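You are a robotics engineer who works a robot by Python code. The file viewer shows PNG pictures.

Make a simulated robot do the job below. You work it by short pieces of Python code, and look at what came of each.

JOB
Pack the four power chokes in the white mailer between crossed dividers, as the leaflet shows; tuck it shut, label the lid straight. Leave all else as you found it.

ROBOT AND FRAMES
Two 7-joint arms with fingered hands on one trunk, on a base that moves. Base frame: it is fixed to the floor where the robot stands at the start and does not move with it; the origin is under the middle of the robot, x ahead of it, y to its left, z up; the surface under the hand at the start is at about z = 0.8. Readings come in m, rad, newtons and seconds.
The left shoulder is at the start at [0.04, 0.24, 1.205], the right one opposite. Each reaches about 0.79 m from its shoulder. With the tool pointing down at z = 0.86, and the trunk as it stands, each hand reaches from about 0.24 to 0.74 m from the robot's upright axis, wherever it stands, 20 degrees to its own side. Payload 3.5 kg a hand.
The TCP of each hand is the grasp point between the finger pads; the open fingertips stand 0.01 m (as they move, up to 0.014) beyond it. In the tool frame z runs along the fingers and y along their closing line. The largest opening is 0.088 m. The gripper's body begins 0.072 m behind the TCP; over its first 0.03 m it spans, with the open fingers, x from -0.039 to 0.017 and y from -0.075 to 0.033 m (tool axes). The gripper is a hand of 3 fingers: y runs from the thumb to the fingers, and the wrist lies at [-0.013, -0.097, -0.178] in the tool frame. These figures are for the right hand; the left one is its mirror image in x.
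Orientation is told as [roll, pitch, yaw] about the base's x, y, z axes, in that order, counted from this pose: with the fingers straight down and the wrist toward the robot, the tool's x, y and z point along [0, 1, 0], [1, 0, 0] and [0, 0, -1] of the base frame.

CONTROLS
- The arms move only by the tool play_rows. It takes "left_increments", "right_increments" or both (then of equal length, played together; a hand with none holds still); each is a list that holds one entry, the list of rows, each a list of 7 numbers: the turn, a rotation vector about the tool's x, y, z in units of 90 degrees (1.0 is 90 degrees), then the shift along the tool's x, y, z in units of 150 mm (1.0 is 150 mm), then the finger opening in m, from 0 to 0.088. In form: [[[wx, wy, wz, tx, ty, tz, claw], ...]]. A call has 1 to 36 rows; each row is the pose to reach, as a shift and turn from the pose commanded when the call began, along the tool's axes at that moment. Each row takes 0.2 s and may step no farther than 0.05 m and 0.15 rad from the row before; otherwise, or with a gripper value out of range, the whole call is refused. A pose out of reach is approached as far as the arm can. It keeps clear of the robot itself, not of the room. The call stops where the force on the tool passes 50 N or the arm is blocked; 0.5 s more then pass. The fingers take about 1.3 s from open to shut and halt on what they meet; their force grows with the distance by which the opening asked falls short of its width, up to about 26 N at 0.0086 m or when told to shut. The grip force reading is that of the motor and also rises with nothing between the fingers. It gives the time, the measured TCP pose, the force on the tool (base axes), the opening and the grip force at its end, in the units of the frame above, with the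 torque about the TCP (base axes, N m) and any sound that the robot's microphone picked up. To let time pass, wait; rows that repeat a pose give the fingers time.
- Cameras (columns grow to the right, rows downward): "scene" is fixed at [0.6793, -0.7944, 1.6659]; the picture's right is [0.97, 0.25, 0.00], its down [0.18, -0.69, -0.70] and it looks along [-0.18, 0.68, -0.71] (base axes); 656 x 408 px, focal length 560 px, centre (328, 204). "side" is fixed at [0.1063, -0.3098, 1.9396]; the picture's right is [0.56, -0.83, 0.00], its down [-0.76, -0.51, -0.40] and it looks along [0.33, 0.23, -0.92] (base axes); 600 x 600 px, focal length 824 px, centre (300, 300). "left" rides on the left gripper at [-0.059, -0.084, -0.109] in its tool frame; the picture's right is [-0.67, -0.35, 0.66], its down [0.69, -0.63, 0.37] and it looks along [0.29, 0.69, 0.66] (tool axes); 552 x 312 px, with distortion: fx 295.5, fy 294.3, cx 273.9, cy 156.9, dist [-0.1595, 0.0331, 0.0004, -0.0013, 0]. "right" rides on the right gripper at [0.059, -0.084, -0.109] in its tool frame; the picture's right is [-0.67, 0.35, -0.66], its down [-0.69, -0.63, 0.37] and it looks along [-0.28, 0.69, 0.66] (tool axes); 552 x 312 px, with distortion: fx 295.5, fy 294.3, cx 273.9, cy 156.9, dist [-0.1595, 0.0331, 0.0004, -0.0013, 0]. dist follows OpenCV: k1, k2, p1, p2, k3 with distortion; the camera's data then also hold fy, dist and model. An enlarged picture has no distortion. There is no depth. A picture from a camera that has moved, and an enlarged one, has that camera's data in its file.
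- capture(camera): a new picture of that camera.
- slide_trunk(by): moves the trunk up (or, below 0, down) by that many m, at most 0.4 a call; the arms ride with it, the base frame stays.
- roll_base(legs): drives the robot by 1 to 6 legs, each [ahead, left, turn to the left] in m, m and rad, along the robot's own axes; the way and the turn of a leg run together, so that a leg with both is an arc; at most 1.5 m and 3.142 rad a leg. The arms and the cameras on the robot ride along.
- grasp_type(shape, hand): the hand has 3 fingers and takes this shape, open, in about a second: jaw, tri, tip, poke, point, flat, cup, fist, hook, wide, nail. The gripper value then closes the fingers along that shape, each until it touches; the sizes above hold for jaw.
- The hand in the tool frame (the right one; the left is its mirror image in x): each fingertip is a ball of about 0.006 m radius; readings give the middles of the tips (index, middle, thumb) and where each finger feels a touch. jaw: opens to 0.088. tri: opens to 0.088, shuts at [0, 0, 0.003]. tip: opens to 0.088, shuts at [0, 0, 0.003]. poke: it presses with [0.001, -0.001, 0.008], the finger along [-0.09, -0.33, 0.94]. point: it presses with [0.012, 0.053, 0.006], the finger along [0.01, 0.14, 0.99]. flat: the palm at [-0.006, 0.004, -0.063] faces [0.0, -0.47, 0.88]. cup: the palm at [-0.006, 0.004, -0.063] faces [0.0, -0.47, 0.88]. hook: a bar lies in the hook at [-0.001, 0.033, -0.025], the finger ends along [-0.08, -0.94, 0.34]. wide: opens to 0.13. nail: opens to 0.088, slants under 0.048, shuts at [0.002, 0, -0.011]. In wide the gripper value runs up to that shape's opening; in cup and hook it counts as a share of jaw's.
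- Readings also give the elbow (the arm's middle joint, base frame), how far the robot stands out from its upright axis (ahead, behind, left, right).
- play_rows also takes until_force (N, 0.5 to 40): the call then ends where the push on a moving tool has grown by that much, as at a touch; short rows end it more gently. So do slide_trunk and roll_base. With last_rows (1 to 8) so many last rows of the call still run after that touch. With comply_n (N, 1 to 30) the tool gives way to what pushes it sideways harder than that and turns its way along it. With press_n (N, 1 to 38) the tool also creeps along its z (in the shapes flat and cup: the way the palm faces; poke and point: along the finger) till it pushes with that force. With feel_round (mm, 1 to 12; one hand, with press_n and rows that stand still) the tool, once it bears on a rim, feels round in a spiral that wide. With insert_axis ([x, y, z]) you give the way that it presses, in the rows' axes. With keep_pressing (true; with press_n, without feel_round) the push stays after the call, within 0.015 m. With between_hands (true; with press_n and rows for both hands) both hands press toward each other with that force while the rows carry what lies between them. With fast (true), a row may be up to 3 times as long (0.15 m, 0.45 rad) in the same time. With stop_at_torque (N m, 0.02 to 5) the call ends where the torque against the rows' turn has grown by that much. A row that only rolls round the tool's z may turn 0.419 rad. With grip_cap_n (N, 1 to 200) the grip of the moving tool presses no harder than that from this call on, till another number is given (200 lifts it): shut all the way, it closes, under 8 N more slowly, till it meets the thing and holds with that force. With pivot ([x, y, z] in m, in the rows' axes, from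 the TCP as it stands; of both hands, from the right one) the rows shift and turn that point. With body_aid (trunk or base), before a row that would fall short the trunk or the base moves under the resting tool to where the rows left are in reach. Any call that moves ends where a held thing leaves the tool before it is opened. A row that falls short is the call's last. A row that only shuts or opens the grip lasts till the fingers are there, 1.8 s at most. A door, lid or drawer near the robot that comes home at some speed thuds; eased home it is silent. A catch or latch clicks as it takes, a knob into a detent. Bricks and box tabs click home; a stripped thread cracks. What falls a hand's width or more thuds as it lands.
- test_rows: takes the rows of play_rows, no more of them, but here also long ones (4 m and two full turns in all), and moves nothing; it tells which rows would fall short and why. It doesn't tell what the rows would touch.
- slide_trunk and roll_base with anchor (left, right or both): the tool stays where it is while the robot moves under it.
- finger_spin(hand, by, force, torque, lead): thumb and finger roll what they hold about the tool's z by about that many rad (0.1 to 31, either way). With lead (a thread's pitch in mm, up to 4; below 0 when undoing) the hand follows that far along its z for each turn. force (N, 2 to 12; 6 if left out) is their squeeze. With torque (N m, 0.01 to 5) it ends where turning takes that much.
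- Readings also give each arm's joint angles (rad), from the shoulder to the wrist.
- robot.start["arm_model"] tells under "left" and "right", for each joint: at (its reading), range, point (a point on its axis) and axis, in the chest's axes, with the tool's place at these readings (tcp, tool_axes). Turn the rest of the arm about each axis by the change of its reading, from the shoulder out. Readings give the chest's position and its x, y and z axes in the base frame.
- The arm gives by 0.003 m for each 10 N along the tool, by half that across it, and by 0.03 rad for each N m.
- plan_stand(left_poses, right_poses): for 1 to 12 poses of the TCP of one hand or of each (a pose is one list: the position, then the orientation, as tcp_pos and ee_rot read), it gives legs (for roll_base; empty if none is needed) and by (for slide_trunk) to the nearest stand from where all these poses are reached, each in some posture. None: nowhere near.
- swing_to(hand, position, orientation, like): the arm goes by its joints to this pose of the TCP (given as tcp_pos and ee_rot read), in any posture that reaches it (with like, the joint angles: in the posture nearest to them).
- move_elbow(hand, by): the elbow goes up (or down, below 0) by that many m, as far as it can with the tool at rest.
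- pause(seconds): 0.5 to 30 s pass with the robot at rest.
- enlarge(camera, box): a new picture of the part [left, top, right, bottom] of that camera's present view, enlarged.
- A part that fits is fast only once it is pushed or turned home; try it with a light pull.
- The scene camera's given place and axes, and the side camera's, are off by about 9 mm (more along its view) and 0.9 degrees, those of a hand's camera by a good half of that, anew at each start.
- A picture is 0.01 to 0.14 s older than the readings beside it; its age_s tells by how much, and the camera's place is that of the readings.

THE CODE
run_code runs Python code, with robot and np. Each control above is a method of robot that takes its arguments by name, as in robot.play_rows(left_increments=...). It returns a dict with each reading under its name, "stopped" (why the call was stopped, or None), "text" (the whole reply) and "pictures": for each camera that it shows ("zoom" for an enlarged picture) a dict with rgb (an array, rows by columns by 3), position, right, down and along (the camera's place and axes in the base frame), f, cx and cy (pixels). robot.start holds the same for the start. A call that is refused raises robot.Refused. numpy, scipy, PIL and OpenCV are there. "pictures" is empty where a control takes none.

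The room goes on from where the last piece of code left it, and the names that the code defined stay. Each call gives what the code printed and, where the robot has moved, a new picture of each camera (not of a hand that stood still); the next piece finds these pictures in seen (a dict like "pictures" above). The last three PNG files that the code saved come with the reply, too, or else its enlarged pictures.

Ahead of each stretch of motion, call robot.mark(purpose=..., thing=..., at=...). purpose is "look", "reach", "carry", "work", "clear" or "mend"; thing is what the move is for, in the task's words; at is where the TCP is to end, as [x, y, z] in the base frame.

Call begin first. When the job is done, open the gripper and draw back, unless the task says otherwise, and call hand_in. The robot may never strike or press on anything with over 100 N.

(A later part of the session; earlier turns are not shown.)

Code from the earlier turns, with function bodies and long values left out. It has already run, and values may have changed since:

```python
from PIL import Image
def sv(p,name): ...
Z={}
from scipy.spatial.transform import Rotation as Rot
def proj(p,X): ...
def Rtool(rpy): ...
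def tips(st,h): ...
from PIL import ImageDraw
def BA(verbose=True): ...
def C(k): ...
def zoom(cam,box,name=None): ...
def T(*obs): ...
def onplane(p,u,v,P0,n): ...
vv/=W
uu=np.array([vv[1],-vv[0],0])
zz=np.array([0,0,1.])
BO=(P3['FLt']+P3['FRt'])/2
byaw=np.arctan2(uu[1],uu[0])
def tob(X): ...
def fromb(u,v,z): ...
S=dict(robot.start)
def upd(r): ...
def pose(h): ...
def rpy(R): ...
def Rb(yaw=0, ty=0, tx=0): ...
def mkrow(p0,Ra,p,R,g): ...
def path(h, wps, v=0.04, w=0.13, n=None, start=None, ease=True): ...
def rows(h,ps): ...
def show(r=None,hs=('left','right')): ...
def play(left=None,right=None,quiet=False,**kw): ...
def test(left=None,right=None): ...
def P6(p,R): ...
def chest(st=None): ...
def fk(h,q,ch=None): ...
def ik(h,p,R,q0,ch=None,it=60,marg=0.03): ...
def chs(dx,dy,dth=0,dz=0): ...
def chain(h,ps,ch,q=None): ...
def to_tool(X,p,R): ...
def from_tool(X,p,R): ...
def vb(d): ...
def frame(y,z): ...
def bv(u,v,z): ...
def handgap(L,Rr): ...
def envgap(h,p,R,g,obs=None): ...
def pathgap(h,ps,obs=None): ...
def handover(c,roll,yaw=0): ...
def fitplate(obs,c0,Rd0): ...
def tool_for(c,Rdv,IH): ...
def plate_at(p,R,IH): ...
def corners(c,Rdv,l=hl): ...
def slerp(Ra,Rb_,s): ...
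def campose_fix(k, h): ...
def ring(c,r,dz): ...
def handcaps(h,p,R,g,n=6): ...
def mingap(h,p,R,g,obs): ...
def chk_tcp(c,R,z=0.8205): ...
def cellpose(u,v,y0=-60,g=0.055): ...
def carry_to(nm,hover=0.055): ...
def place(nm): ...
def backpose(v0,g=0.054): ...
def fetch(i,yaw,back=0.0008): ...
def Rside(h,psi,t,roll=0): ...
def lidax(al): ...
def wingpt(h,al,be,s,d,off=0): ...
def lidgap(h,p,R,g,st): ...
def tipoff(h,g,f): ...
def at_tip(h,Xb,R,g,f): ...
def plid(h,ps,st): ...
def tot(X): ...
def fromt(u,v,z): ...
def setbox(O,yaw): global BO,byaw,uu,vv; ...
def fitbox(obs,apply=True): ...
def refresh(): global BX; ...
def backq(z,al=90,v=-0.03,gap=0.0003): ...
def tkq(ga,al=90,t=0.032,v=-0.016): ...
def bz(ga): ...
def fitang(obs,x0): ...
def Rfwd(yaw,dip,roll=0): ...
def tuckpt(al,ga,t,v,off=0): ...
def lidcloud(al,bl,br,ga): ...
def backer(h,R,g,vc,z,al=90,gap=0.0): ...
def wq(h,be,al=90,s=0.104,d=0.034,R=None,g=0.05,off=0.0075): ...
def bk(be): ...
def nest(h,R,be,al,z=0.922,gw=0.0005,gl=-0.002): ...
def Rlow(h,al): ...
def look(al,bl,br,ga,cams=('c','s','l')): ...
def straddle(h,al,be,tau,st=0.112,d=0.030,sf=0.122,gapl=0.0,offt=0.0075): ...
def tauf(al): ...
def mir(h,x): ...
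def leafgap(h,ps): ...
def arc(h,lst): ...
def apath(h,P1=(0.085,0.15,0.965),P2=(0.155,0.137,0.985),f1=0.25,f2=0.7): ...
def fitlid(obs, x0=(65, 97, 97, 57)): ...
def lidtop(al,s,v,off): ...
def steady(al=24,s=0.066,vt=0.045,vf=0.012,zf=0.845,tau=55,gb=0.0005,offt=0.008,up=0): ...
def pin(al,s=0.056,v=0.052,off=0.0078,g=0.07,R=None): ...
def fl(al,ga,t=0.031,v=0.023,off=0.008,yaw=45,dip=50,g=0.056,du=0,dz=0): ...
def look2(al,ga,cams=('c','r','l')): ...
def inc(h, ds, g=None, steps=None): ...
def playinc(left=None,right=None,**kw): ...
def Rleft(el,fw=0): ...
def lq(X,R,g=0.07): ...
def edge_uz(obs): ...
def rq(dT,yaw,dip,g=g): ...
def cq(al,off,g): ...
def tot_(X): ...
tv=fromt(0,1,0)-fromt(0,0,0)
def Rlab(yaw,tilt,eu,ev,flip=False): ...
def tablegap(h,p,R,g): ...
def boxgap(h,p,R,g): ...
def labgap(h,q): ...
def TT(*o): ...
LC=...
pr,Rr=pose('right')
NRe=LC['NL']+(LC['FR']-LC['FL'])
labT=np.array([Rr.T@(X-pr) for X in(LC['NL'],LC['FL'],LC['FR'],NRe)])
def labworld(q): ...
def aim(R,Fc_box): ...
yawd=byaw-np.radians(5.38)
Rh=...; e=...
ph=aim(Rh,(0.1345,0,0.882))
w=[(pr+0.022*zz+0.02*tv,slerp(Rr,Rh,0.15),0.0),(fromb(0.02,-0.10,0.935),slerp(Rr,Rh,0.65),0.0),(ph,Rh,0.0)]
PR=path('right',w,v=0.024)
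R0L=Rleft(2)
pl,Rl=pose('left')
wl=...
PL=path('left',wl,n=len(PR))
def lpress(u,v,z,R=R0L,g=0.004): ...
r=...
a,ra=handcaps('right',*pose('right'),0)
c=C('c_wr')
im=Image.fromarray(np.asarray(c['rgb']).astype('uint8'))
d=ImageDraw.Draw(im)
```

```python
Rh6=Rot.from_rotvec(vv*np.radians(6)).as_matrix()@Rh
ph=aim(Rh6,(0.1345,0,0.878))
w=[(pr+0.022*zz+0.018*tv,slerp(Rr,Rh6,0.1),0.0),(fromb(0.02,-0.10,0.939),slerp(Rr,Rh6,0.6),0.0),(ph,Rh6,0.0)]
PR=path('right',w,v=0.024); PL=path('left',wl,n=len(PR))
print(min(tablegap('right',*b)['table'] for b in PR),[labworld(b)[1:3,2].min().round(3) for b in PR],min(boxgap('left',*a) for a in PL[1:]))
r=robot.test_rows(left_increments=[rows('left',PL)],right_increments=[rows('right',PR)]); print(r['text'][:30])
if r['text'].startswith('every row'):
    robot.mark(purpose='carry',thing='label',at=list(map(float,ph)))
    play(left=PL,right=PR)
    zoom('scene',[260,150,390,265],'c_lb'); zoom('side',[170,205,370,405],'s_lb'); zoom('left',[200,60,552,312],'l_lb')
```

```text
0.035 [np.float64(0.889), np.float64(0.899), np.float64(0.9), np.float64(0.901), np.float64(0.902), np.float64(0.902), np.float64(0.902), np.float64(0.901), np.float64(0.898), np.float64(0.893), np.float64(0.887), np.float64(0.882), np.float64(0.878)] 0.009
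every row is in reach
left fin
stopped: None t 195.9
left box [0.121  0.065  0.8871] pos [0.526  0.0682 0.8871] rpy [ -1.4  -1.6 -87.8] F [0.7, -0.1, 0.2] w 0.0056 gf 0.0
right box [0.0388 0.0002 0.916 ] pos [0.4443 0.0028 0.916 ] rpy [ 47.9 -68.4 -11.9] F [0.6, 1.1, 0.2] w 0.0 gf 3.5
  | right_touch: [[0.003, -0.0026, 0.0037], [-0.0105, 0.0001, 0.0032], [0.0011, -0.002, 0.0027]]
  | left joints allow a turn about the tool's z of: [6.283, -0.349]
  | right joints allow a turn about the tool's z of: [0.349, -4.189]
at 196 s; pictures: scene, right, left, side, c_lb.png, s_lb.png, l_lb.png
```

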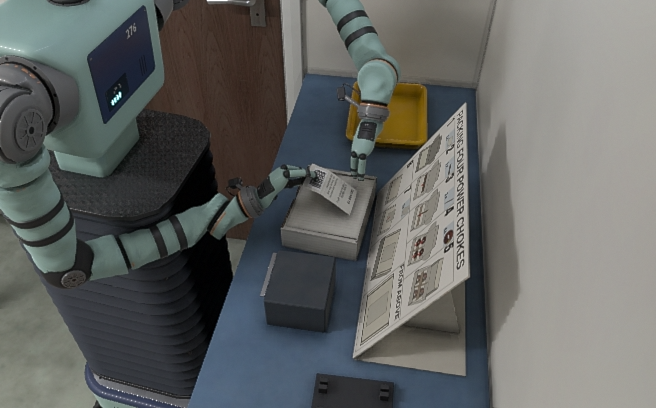

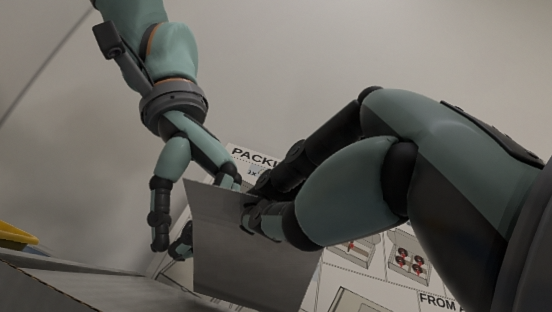

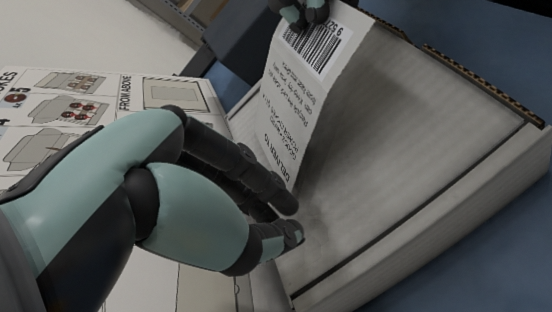

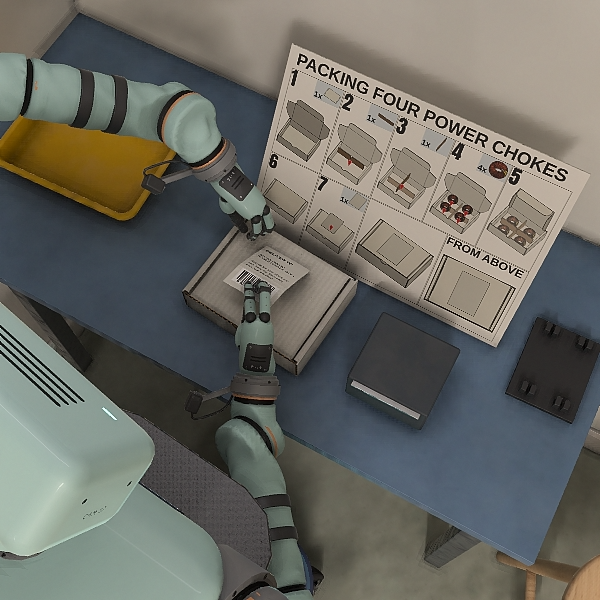

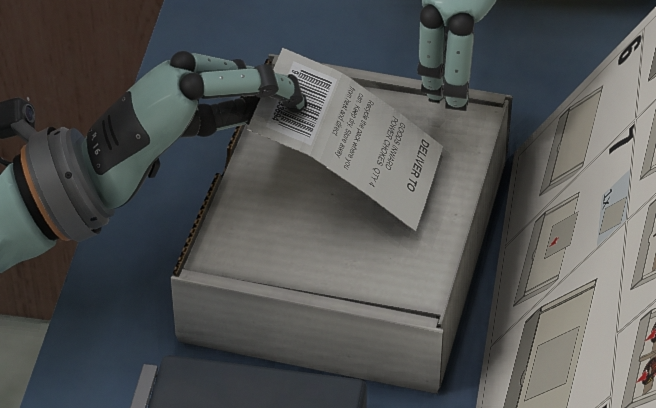

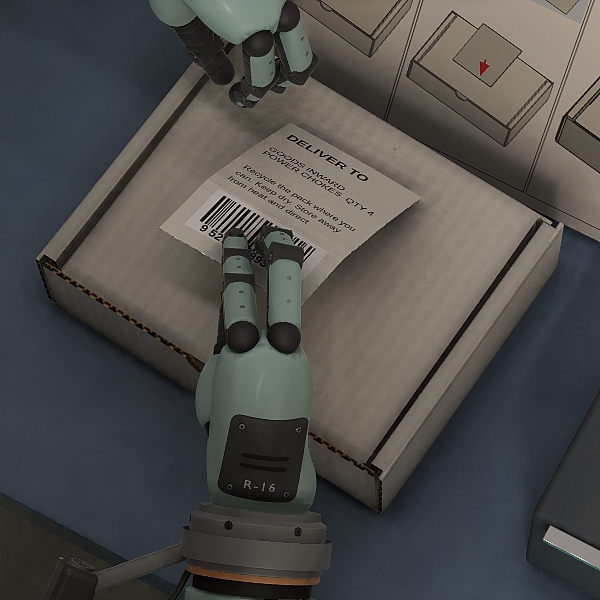

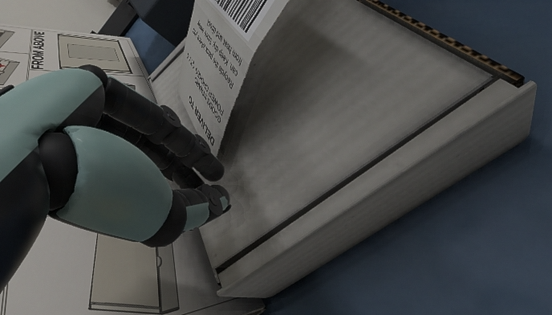

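```python
zoom('scene',[300,158,366,222],'c_l2'); zoom('side',[215,235,320,312],'s_l2')
fitbox([('FRt','c_lb',171,277),('FRb','c_lb',176,340),('BRt','c_lb',443,331),('BLt','c_lb',511,95),('FRt','s_lb',380,478),('FLt','s_lb',37,257),('BRt','s_lb',563,224),('FRb','s_lb',379,514)]); refresh()
LC={'NL':TT(('c_lb',283,48),('s_lb',159,225)),'FL':TT(('c_lb',445,148),('s_lb',291,122)),'FR':TT(('c_lb',415,230),('s_lb',420,196)),'NR':TT(('c_lb',246,129),('s_lb',292,306)),'KL':TT(('c_lb',341,73),('s_lb',209,180)),'KR':TT(('c_lb',310,155),('s_lb',344,259))}
for k,X in LC.items(): print(k,tob(X).round(4))
```

```text
box [0.4065 0.0026] yaw -0.32 res [-0.1 -0.2  1.7  1.3 -1.1 -0.6  0.9 -0.2 -0.3  0.8 -0.9 -0.2 -0.4  0.5  0.9  0.2]
centre moved by [0.0241 0.0097 0.    ]
NL [0.0268 0.0396 0.9164]
FL [0.1258 0.0387 0.8602]
FR [ 0.1256 -0.0372  0.8659]
NR [ 0.027  -0.0341  0.9186]
KL [0.062  0.038  0.9059]
KR [ 0.0636 -0.0366  0.9087]
at 196 s; pictures: c_l2.png, s_l2.png
```

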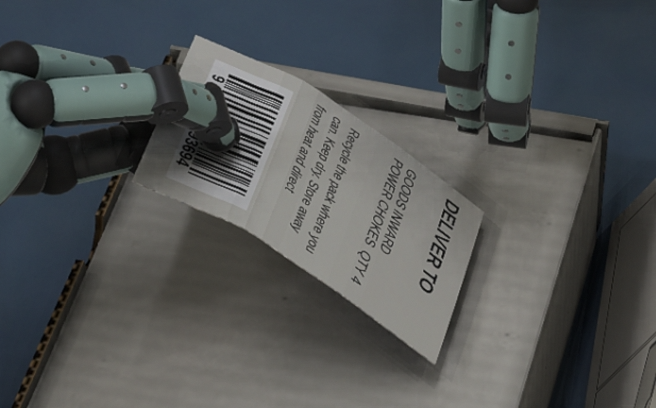

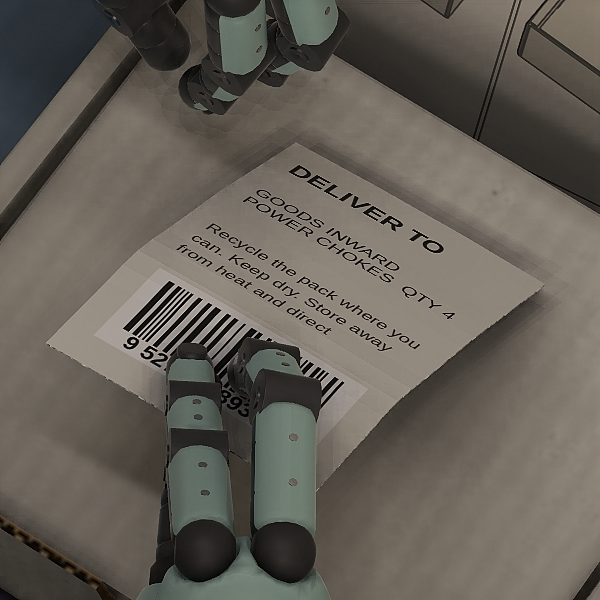

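```python
LC={'NL':TT(('c_l2',195,35),('s_l2',47,343)),'FL':TT(('c_l2',484,215),('s_l2',297,143)),'FR':TT(('c_l2',435,364),('s_l2',545,286)),'KL':TT(('c_l2',305,85),('s_l2',143,249)),'KR':TT(('c_l2',246,229),('s_l2',402,398))}
for k,X in LC.items(): print(k,tob(X).round(4))
pr,Rr=pose('right'); Rq=Rot.from_rotvec(uu*np.radians(3)).as_matrix()@Rr
loc={k:Rr.T@(X-pr) for k,X in LC.items()}
far=tob(pr+Rq@(loc['FL']+loc['FR'])/2); print('far after roll',far.round(4),[tob(pr+Rq@loc[k]).round(4).tolist() for k in loc])
du=0.1355-far[0]; dv=-far[1]; dz=0.857-far[2]
w=[(pr+bv(du*0.8,dv*0.9,0.0),slerp(Rr,Rq,0.9),0.0),(pr+bv(du,dv,dz),Rq,0.0),(pr+bv(du-0.0068,dv,dz-0.012),Rq,0.0)]
PR=path('right',w,v=0.005); print(len(PR),tob(PR[-1][0]).round(4),tablegap('right',*PR[-1]),boxgap('right',*PR[-1]))
r=robot.test_rows(right_increments=[rows('right',PR)]); print(r['text'][:30])
if r['text'].startswith('every row') and abs(du)<0.015 and abs(dv)<0.006:
    robot.mark(purpose='carry',thing='label onto the lid',at=list(map(float,PR[-1][0])))
    play(right=PR)
    zoom('scene',[300,158,366,222],'c_l2'); zoom('side',[215,235,320,312],'s_l2'); zoom('left',[200,0,552,260],'l_lb')
```

```text
NL [0.0262 0.0388 0.9166]
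FL [0.125  0.0381 0.8606]
FR [ 0.1258 -0.0377  0.8651]
KL [0.0634 0.0386 0.9036]
KR [ 0.0645 -0.0372  0.9091]
far after roll [0.1254 0.003  0.8629] [[0.0262, 0.0387, 0.9186], [0.125, 0.0409, 0.8626], [0.1258, -0.035, 0.8632], [0.0634, 0.0392, 0.9057], [0.0645, -0.0368, 0.9071]]
8 [ 0.0411 -0.0025  0.8981] {'table': 0.012, 'disp': 0.0851, 'bar': 0.089} 0.016
every row is in reach
right fi
stopped: None t 197.9
right box [ 0.0413 -0.0058  0.8989] pos [ 0.4477 -0.0035  0.8989] rpy [ 56.4 -67.4 -19.7] F [0.2, 0.2, 0.0] w 0.0 gf 3.9
  | right_touch: [[0.0038, -0.0022, 0.0032], [-0.0102, -0.0008, 0.0027], [0.0011, -0.0019, 0.0026]]
  | right joints allow a turn about the tool's z of: [0.349, -4.363]
at 198 s; pictures: scene, right, side, c_l2.png, s_l2.png, l_lb.png
```

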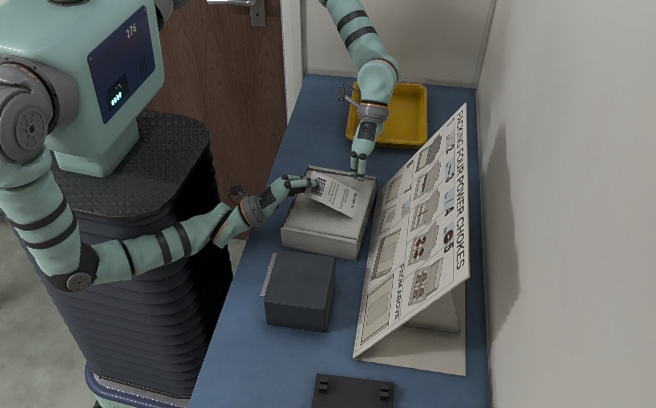

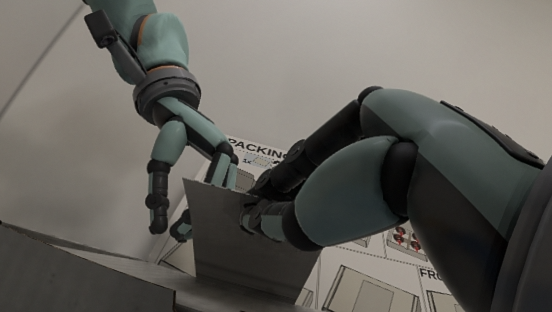

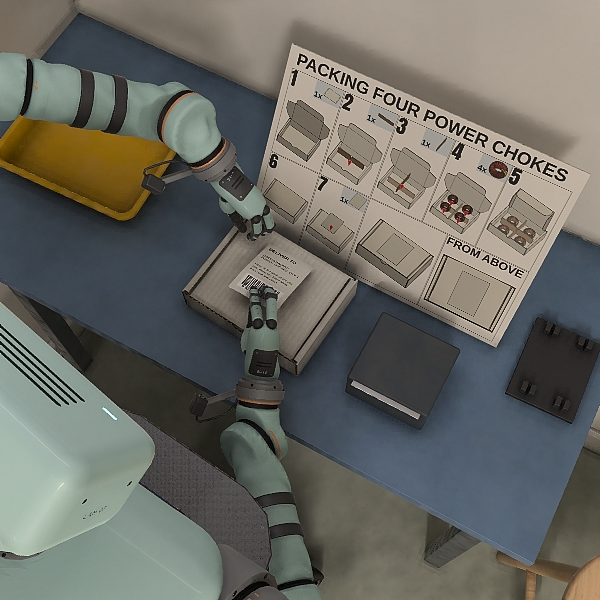

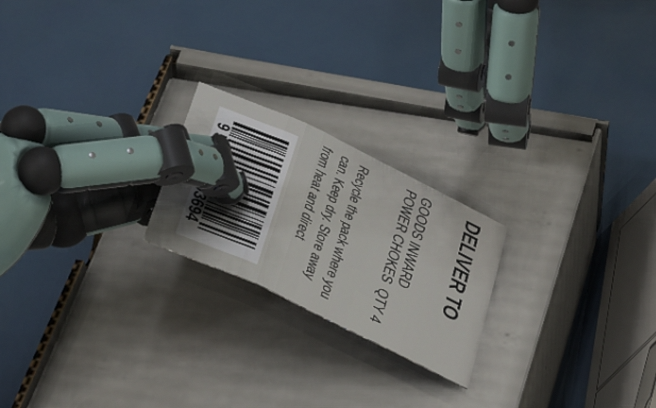

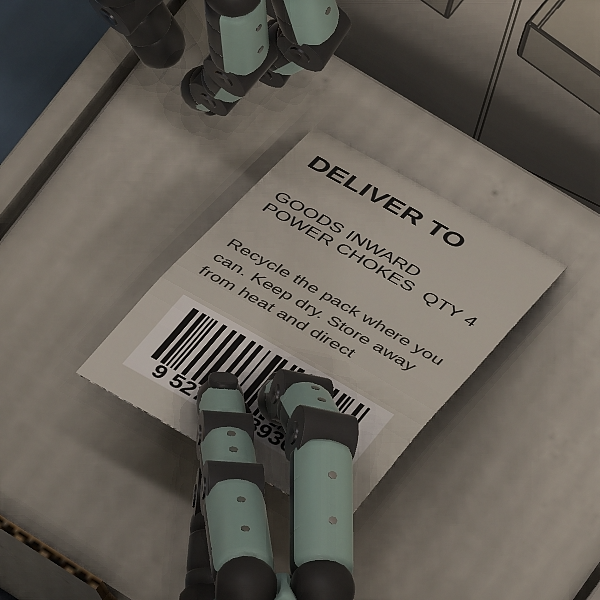

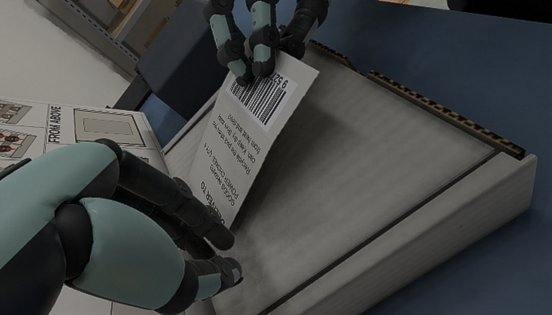

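```python
LC={'NL':TT(('c_l2',198,82),('s_l2',75,376)),'FL':TT(('c_l2',505,224),('s_l2',311,129)),'FR':TT(('c_l2',467,389),('s_l2',566,267))}
for k,X in LC.items(): print(k,tob(X).round(4))
from scipy.ndimage import map_coordinates
def rect(k,z=0.857,u=(-0.012,0.168),v=(0.11,-0.11),s=0.00025):
    c=C(k); U=np.arange(u[1],u[0],-s); V=np.arange(v[0],v[1],-s)
    G=BO[None,None]*[1,1,0]+U[:,None,None]*uu+V[None,:,None]*vv+z*zz
    px=np.array(proj(c,G.reshape(-1,3))).reshape(len(U),len(V),2); im=np.asarray(c['rgb']).astype(float)
    o=np.stack([map_coordinates(im[...,i],[px[...,1],px[...,0]],order=1,cval=0) for i in range(3)],-1)
    return Image.fromarray(np.clip(o*1.4,0,255).astype('uint8')),(lambda a,b:((v[0]-b)/s,(u[1]-a)/s))
zoom('side',[175,208,365,385],'s_lb')
im,f=rect('s_lb'); d=ImageDraw.Draw(im)
for a,b in[((0.0215,0.038),(0.1355,0.038)),((0.0215,-0.038),(0.1355,-0.038)),((0.1355,0.038),(0.1355,-0.038)),((0,0.0995),(0.155,0.0995)),((0,-0.0995),(0.155,-0.0995)),((0,0.0995),(0,-0.0995)),((0.155,0.0995),(0.155,-0.0995))]:
    for t in np.linspace(0,1,12):
        x,y=f(*(np.array(a)*(1-t)+np.array(b)*t)); d.ellipse([x-1.5,y-1.5,x+1.5,y+1.5],fill=(255,0,0))
im.save('rect.png')
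```

```text
NL [0.0281 0.0336 0.9009]
FL [0.1319 0.0387 0.8573]
FR [ 0.1365 -0.037   0.8561]
at 198 s; pictures: s_lb.png, rect.png
```

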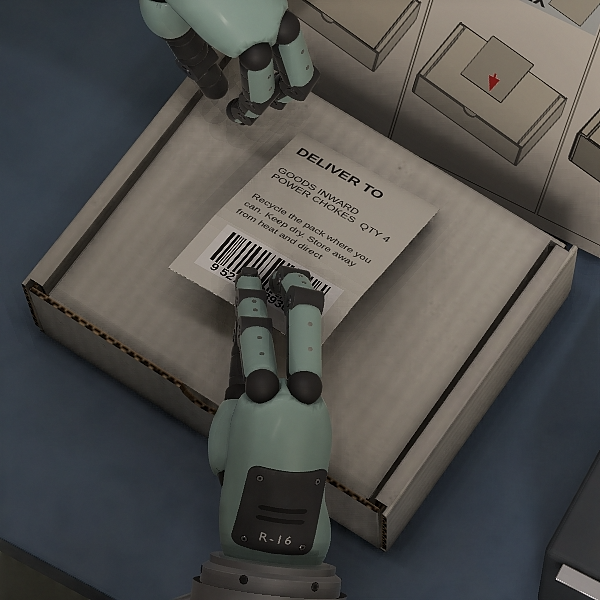

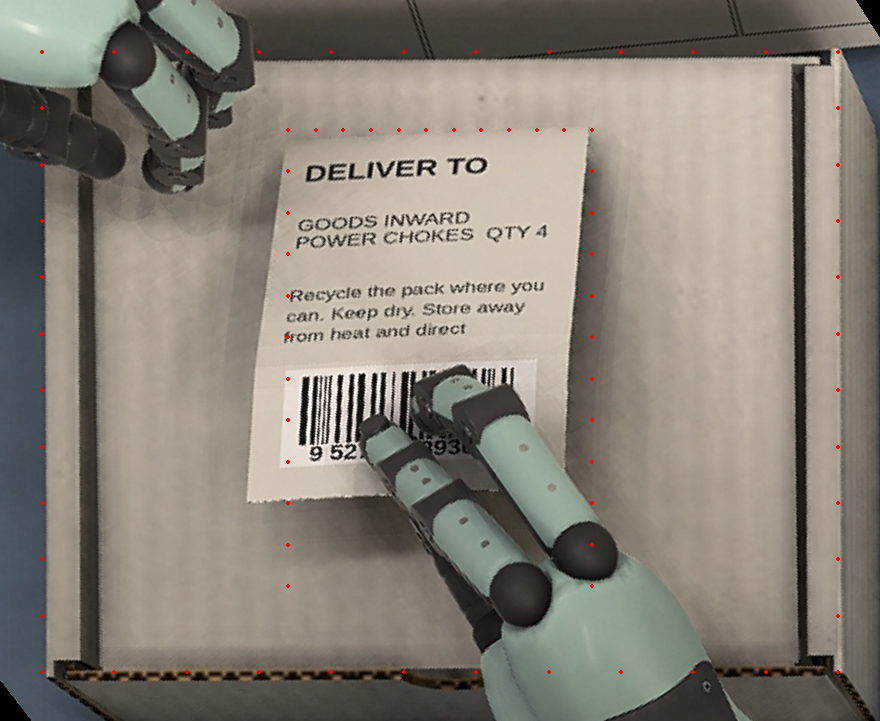

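```python
pr,Rr=pose('right'); print('orientation error (box axes, deg)',np.degrees(np.array([uu,vv,zz])@Rot.from_matrix(Rr@Rq.T).as_rotvec()).round(2))
Fm=(LC['FL']+LC['FR'])/2; Rz=Rot.from_rotvec(-zz*np.radians(2.7)).as_matrix()
pn=Fm+Rz@(pr-Fm)+bv(0.001,-0.0003,0)
PR=path('right',[(pn,Rz@Rr,0.0)],n=3); print(tob(pn).round(4),tablegap('right',*PR[-1]))
robot.mark(purpose='carry',thing='label, squared on the lid',at=list(map(float,pn)))
play(right=PR)
zoom('scene',[300,158,366,222],'c_l2'); zoom('side',[215,235,320,312],'s_l2'); zoom('side',[175,208,365,385],'s_lb')
def rectshow(k='s_lb',name='rect.png',z=0.857):
    im,f=rect(k,z=z); d=ImageDraw.Draw(im)
    for a,b in[((0.0215,0.038),(0.1355,0.038)),((0.0215,-0.038),(0.1355,-0.038)),((0.1355,0.038),(0.1355,-0.038)),((0.0215,0.038),(0.0215,-0.038)),((0,0.0995),(0.155,0.0995)),((0,-0.0995),(0.155,-0.0995)),((0,0.0995),(0,-0.0995)),((0.155,0.0995),(0.155,-0.0995))]:
        for t in np.linspace(0,1,12):
            x,y=f(*(np.array(a)*(1-t)+np.array(b)*t)); d.ellipse([x-1.5,y-1.5,x+1.5,y+1.5],fill=(255,0,0))
    im.save(name)
sv(Z['c_l2'],'c_l2.png'); sv(Z['s_l2'],'s_l2.png'); rectshow()
```

```text
orientation error (box axes, deg) [0.33 0.09 0.07]
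[ 0.042  -0.0018  0.8989] {'table': 0.014, 'disp': 0.0918, 'bar': 0.0959}
stopped: None t 198.7
right box [0.0427 0.0008 0.9004] pos [0.4492 0.0031 0.9004] rpy [ 56.1 -67.4 -21.9] F [-1.2, 0.7, -0.3] w 0.0 gf 3.5
  | right_touch: [[0.0039, -0.002, 0.0033], [-0.0098, 0.0, 0.0029], [0.0009, -0.0015, 0.0028]]
  | right joints allow a turn about the tool's z of: [0.349, -4.538]
at 199 s; pictures: scene, right, side, c_l2.png, s_l2.png, rect.png
```

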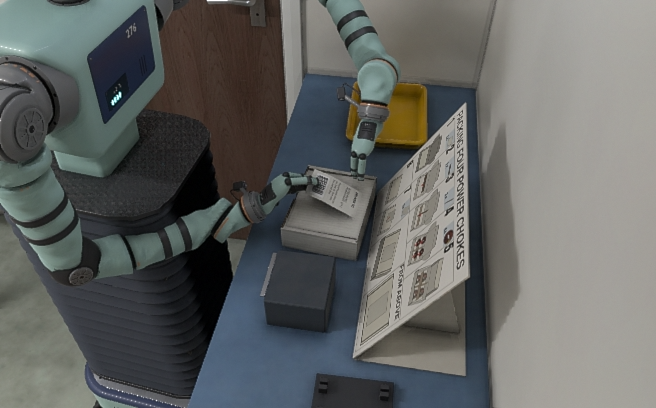

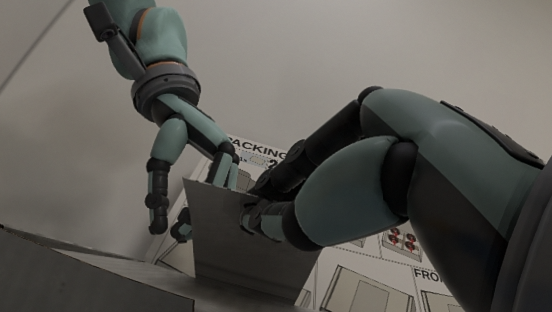

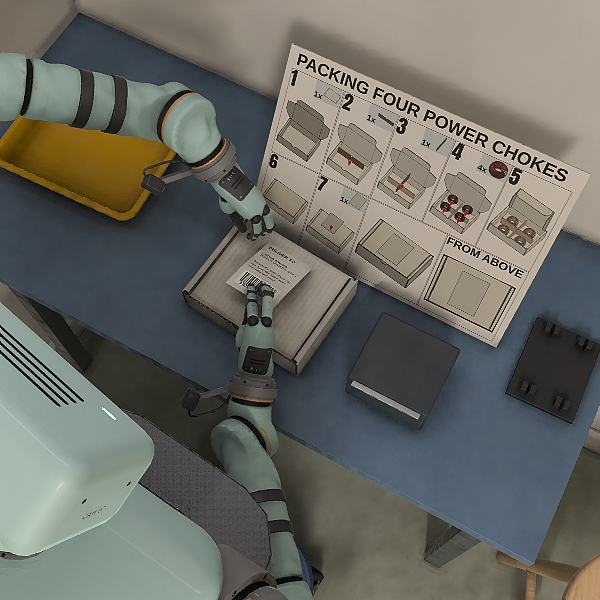

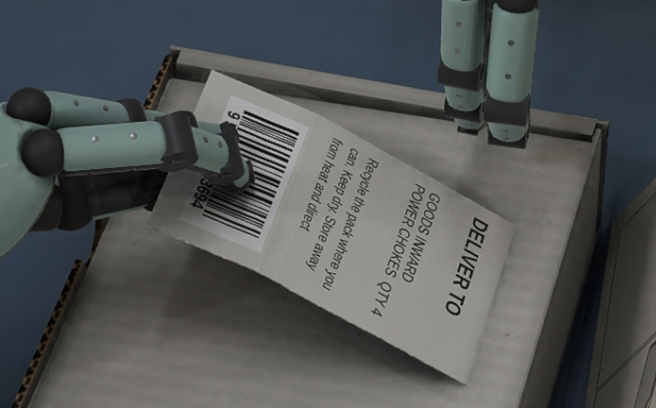

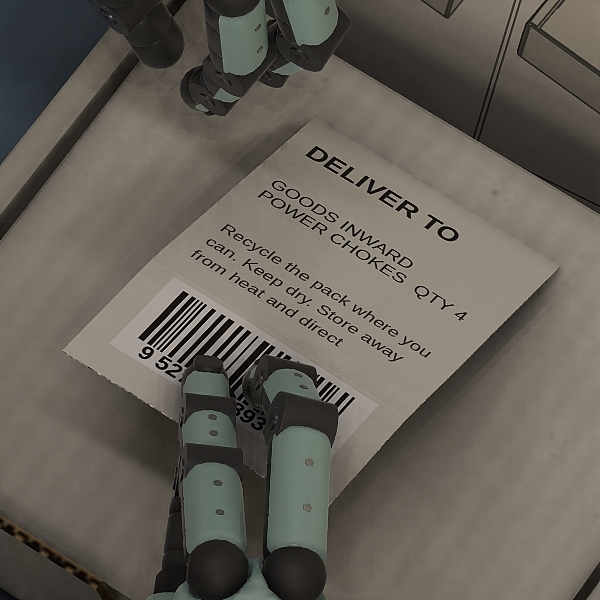

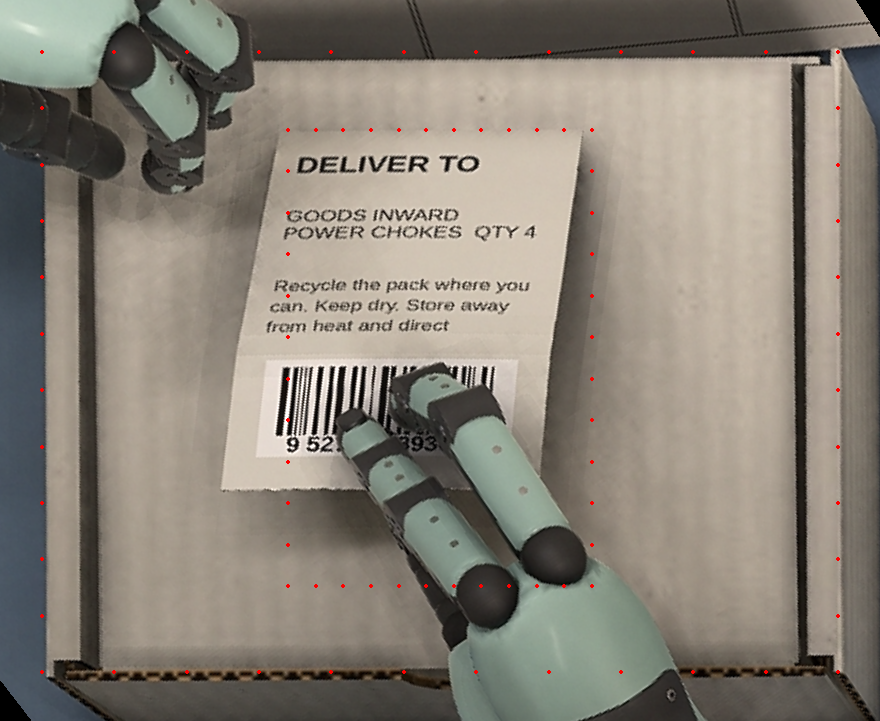

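```python
pr,Rr=pose('right')
PL=path('left',[lpress(0.120,0.02,0.886),lpress(0.119,0.0,0.879)],v=0.016)
PR=path('right',[(pr+bv(0,-0.002,-0.003),Rr,0.0)],n=len(PL))
print(len(PL),handgap(PL[-1],PR[-1]),handgap(lpress(0.119,0,0.865),PR[-1]),tablegap('right',*PR[-1]))
robot.mark(purpose='reach',thing='far end of the label',at=list(map(float,PL[-1][0])))
play(left=PL,right=PR)
zoom('side',[175,208,365,385],'s_lb'); rectshow(name='rect0.png')
```

```text
6 0.041908842658804006 0.041737804423755194 {'table': 0.013, 'disp': 0.0913, 'bar': 0.0955}
stopped: None t 200.4
left box [0.1208 0.0007 0.8781] pos [0.5273 0.0026 0.8781] rpy [ -1.9  -2.2 -87.8] F [-0.1, -0.2, -0.3] w 0.0051 gf 0.0
right box [ 0.0427 -0.0019  0.896 ] pos [0.4492 0.0004 0.896 ] rpy [ 56.2 -67.4 -21.9] F [-0.1, 0.7, 0.9] w 0.0 gf 3.8
  | right_touch: [[0.0036, -0.0013, 0.003], [-0.0096, 0.0001, 0.0035], [0.0007, -0.0017, 0.0029]]
  | left joints allow a turn about the tool's z of: [6.283, -0.349]
  | right joints allow a turn about the tool's z of: [0.349, -4.712]
at 200 s; pictures: scene, right, left, side, s_lb.png, rect0.png
```

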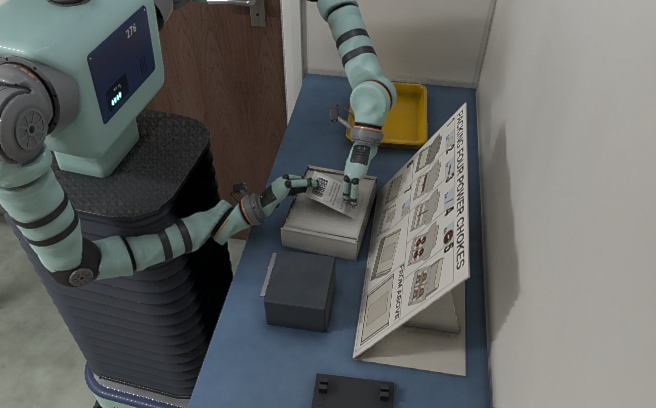

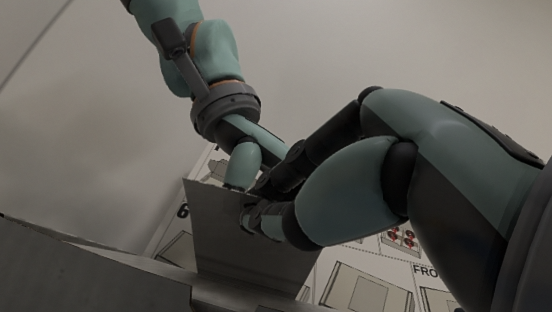

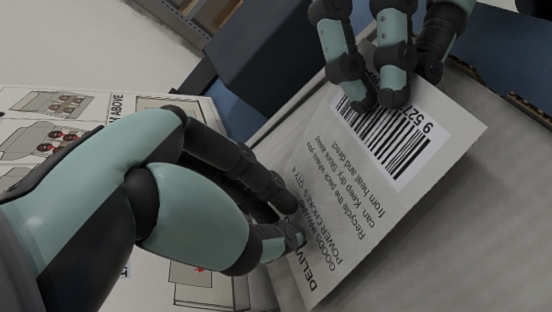

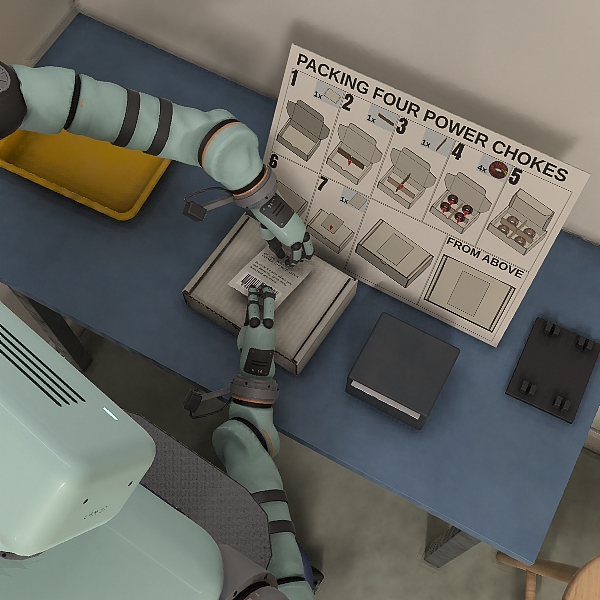

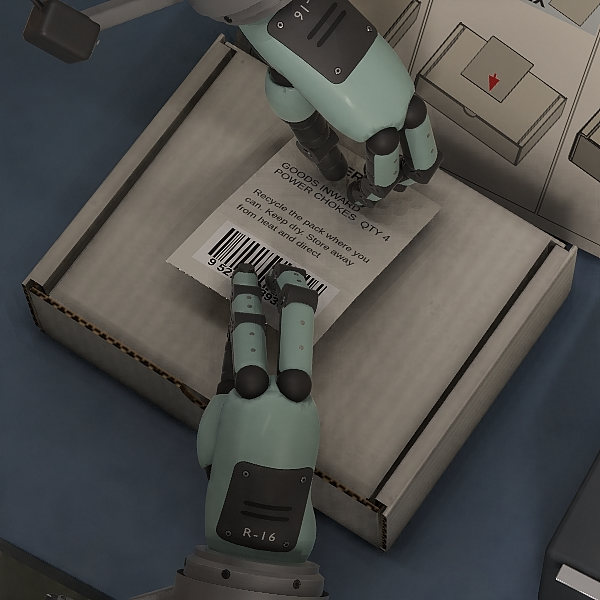

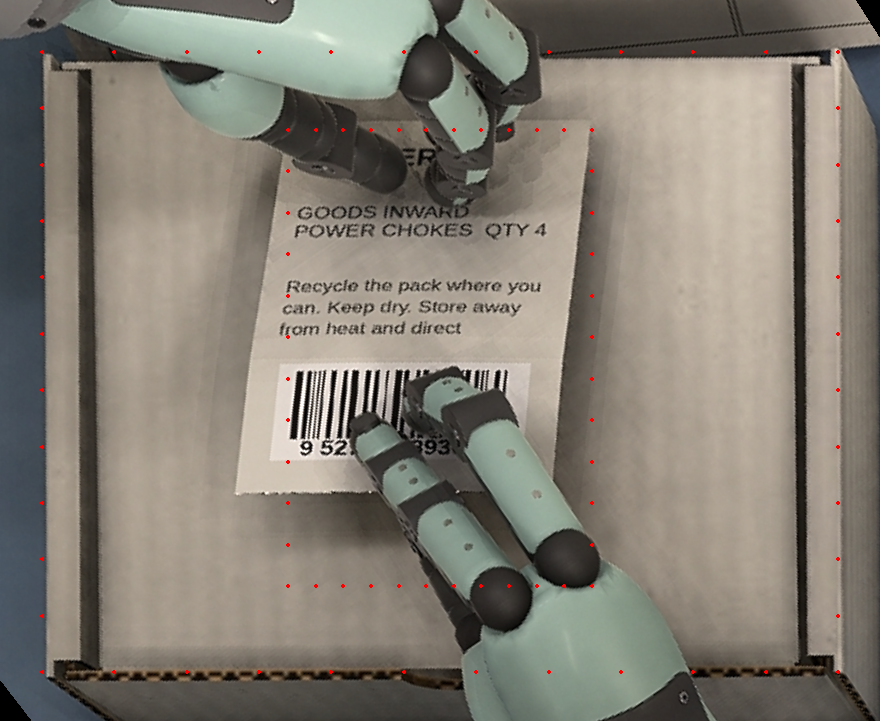

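```python
robot.mark(purpose='work',thing='press the label on the lid',at=list(map(float,fromb(0.120,0.0,0.865))))
playinc(left=inc('left',[(-0.001,0,-0.010),(-0.001,0,-0.019)],steps=[3,6]),until_force=5)
print(tob(tips(S,'left')).round(4).tolist())
zoom('scene',[300,158,366,222],'c_l2'); zoom('side',[175,208,365,385],'s_lb'); rectshow(name='rect0.png')
```

```text
stopped: stopped in row 8 (left hand): the force on the tool changed by as much as was asked; the commanded pose now lies on the row's line, as far along as the tool got t 202.4
left box [0.1181 0.0012 0.8664] pos [0.5246 0.0031 0.8664] rpy [ -1.9  -2.2 -87.8] F [-0.4, 0.4, 2.7] w 0.0022 gf 0.0
right box [ 0.0434 -0.0013  0.8957] pos [0.4499 0.001  0.8957] rpy [ 56.4 -67.6 -22.1] F [1.3, 0.6, -0.7] w 0.0 gf 4.1
  | left_touch: [-, -, [-0.0032, -0.0113, 0.0098]]
  | right_touch: [[0.0053, -0.0021, 0.0029], [-0.0101, -0.0008, 0.0021], [-0.001, -0.0018, 0.0033]]
  | left joints allow a turn about the tool's z of: [6.283, -0.349]
  | stopped in row 8 (left hand): the force on the tool changed by as much as was asked; the commanded pose now lies on the row's line, as far along as the tool got
[[0.1134, -0.0079, 0.8642], [0.1275, -0.0064, 0.8635], [0.1166, 0.0095, 0.8631]]
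at 202 s; pictures: scene, left, side, c_l2.png, s_lb.png, rect0.png
```

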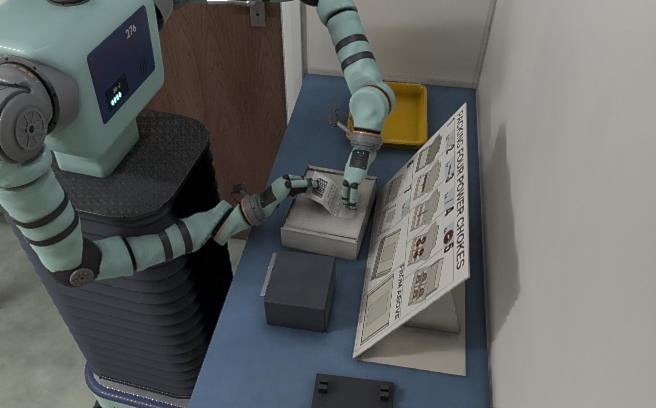

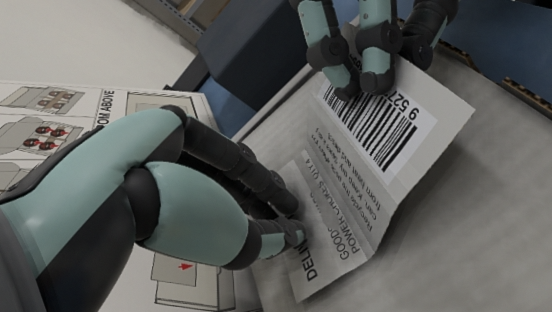

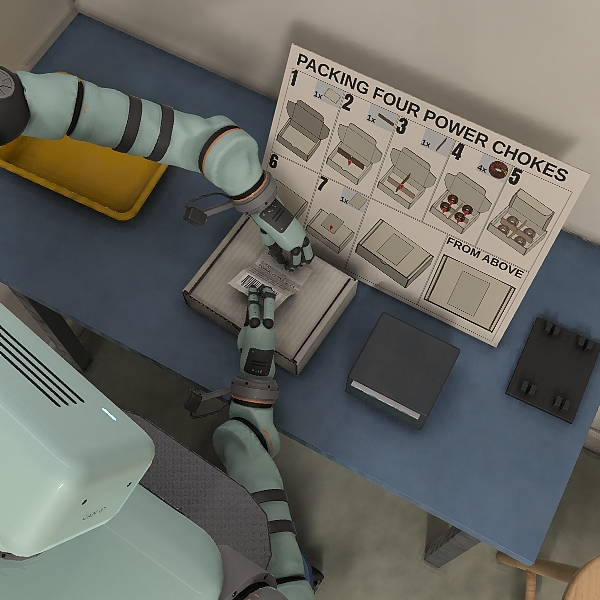

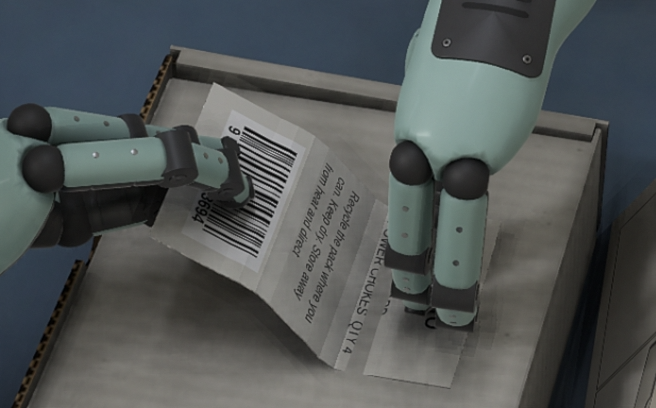

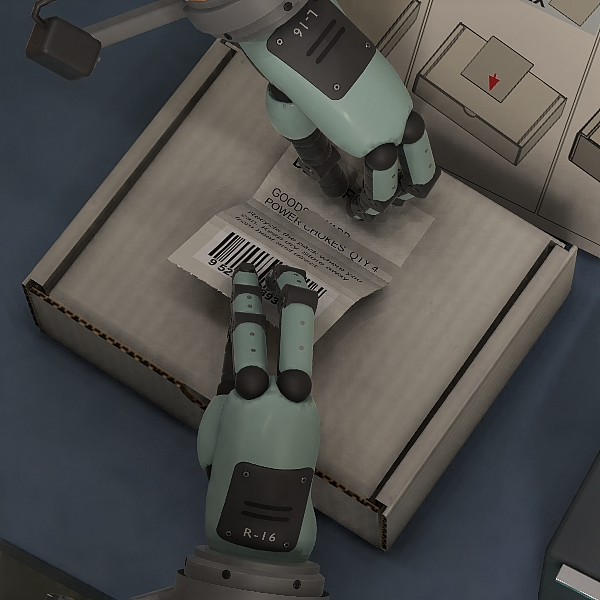

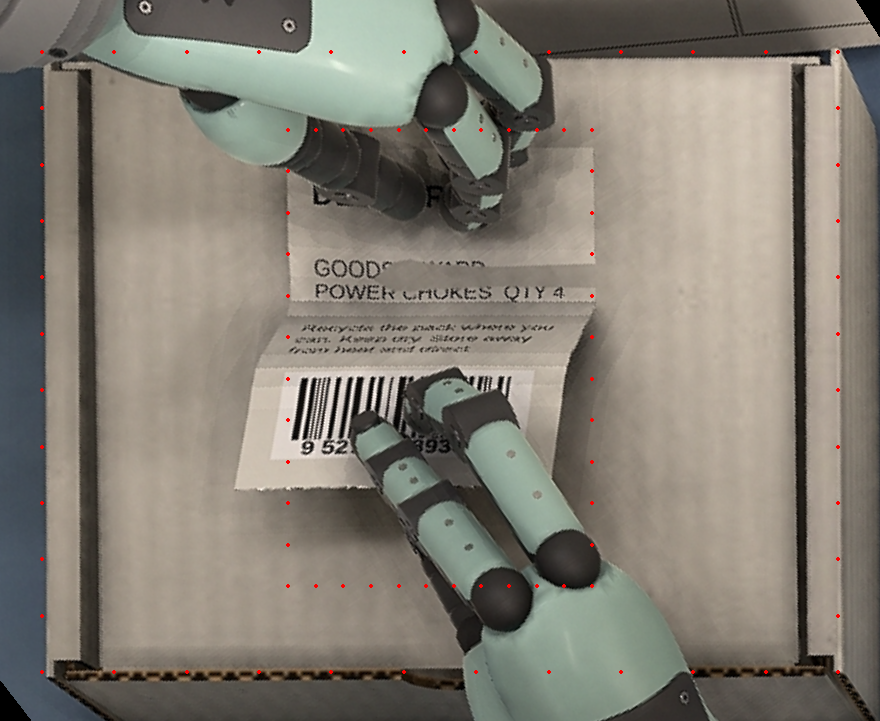

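```python
pr,Rr=pose('right'); Re=Rfwd(45,35)
w=[(pr+bv(-0.03,-0.004,0.007),Rr,0.022),(fromb(-0.03,-0.06,0.925),slerp(Rr,Re,0.5),0.03),(fromb(-0.05,-0.17,0.965),Re,0.04)]
PR=[(pr,Rr,0.016)]+path('right',w,v=0.025,start=(pr,Rr,0.016))
print(len(PR),[tablegap('right',*q)['table'] for q in PR],[boxgap('right',*q) for q in PR],min(tablegap('right',*q)['disp'] for q in PR))
r=robot.test_rows(right_increments=[rows('right',PR)]); print(r['text'][:300])
if r['text'].startswith('every row'):
    robot.mark(purpose='clear',thing='label',at=list(map(float,PR[-1][0])))
    play(right=PR); show(None,['left'])
    zoom('scene',[280,158,386,240],'c_l2'); zoom('side',[175,208,365,385],'s_lb'); rectshow(name='rect0.png')
```

```text
13 [0.01, 0.018, 0.027, 0.041, 0.061, 0.082, 0.099, 0.106, 0.113, 0.12, 0.126, 0.131, 0.135] [0.012, 0.016, 0.019, 0.026, 0.035, 0.047, 0.057, 0.066, 0.075, 0.087, 0.101, 0.114, 0.124] 0.0879
every row is in reach
right fingertips at the last pose, as now bent (base frame): [[0.354, -0.161, 0.965], [0.365, -0.171, 0.966], [0.353, -0.169, 0.958]]
stopped: None t 207.2
right box [-0.0509 -0.1698  0.9635] pos [ 0.3546 -0.1669  0.9635] rpy [  0.2 -55.1  44.1] F [-0.2, 0.4, 1.0] w 0.0387 gf 0.0
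  | right joints allow a turn about the tool's z of: [0.698, -2.618]
left box [ 0.1166 -0.0004  0.8656] pos [0.5231 0.0015 0.8656] rpy [ -1.9  -2.2 -87.8] F [-0.5, -0.3, 0.1] w 0.0064 gf 6.6
at 207 s; pictures: scene, right, left, side, c_l2.png, s_lb.png, rect0.png
```

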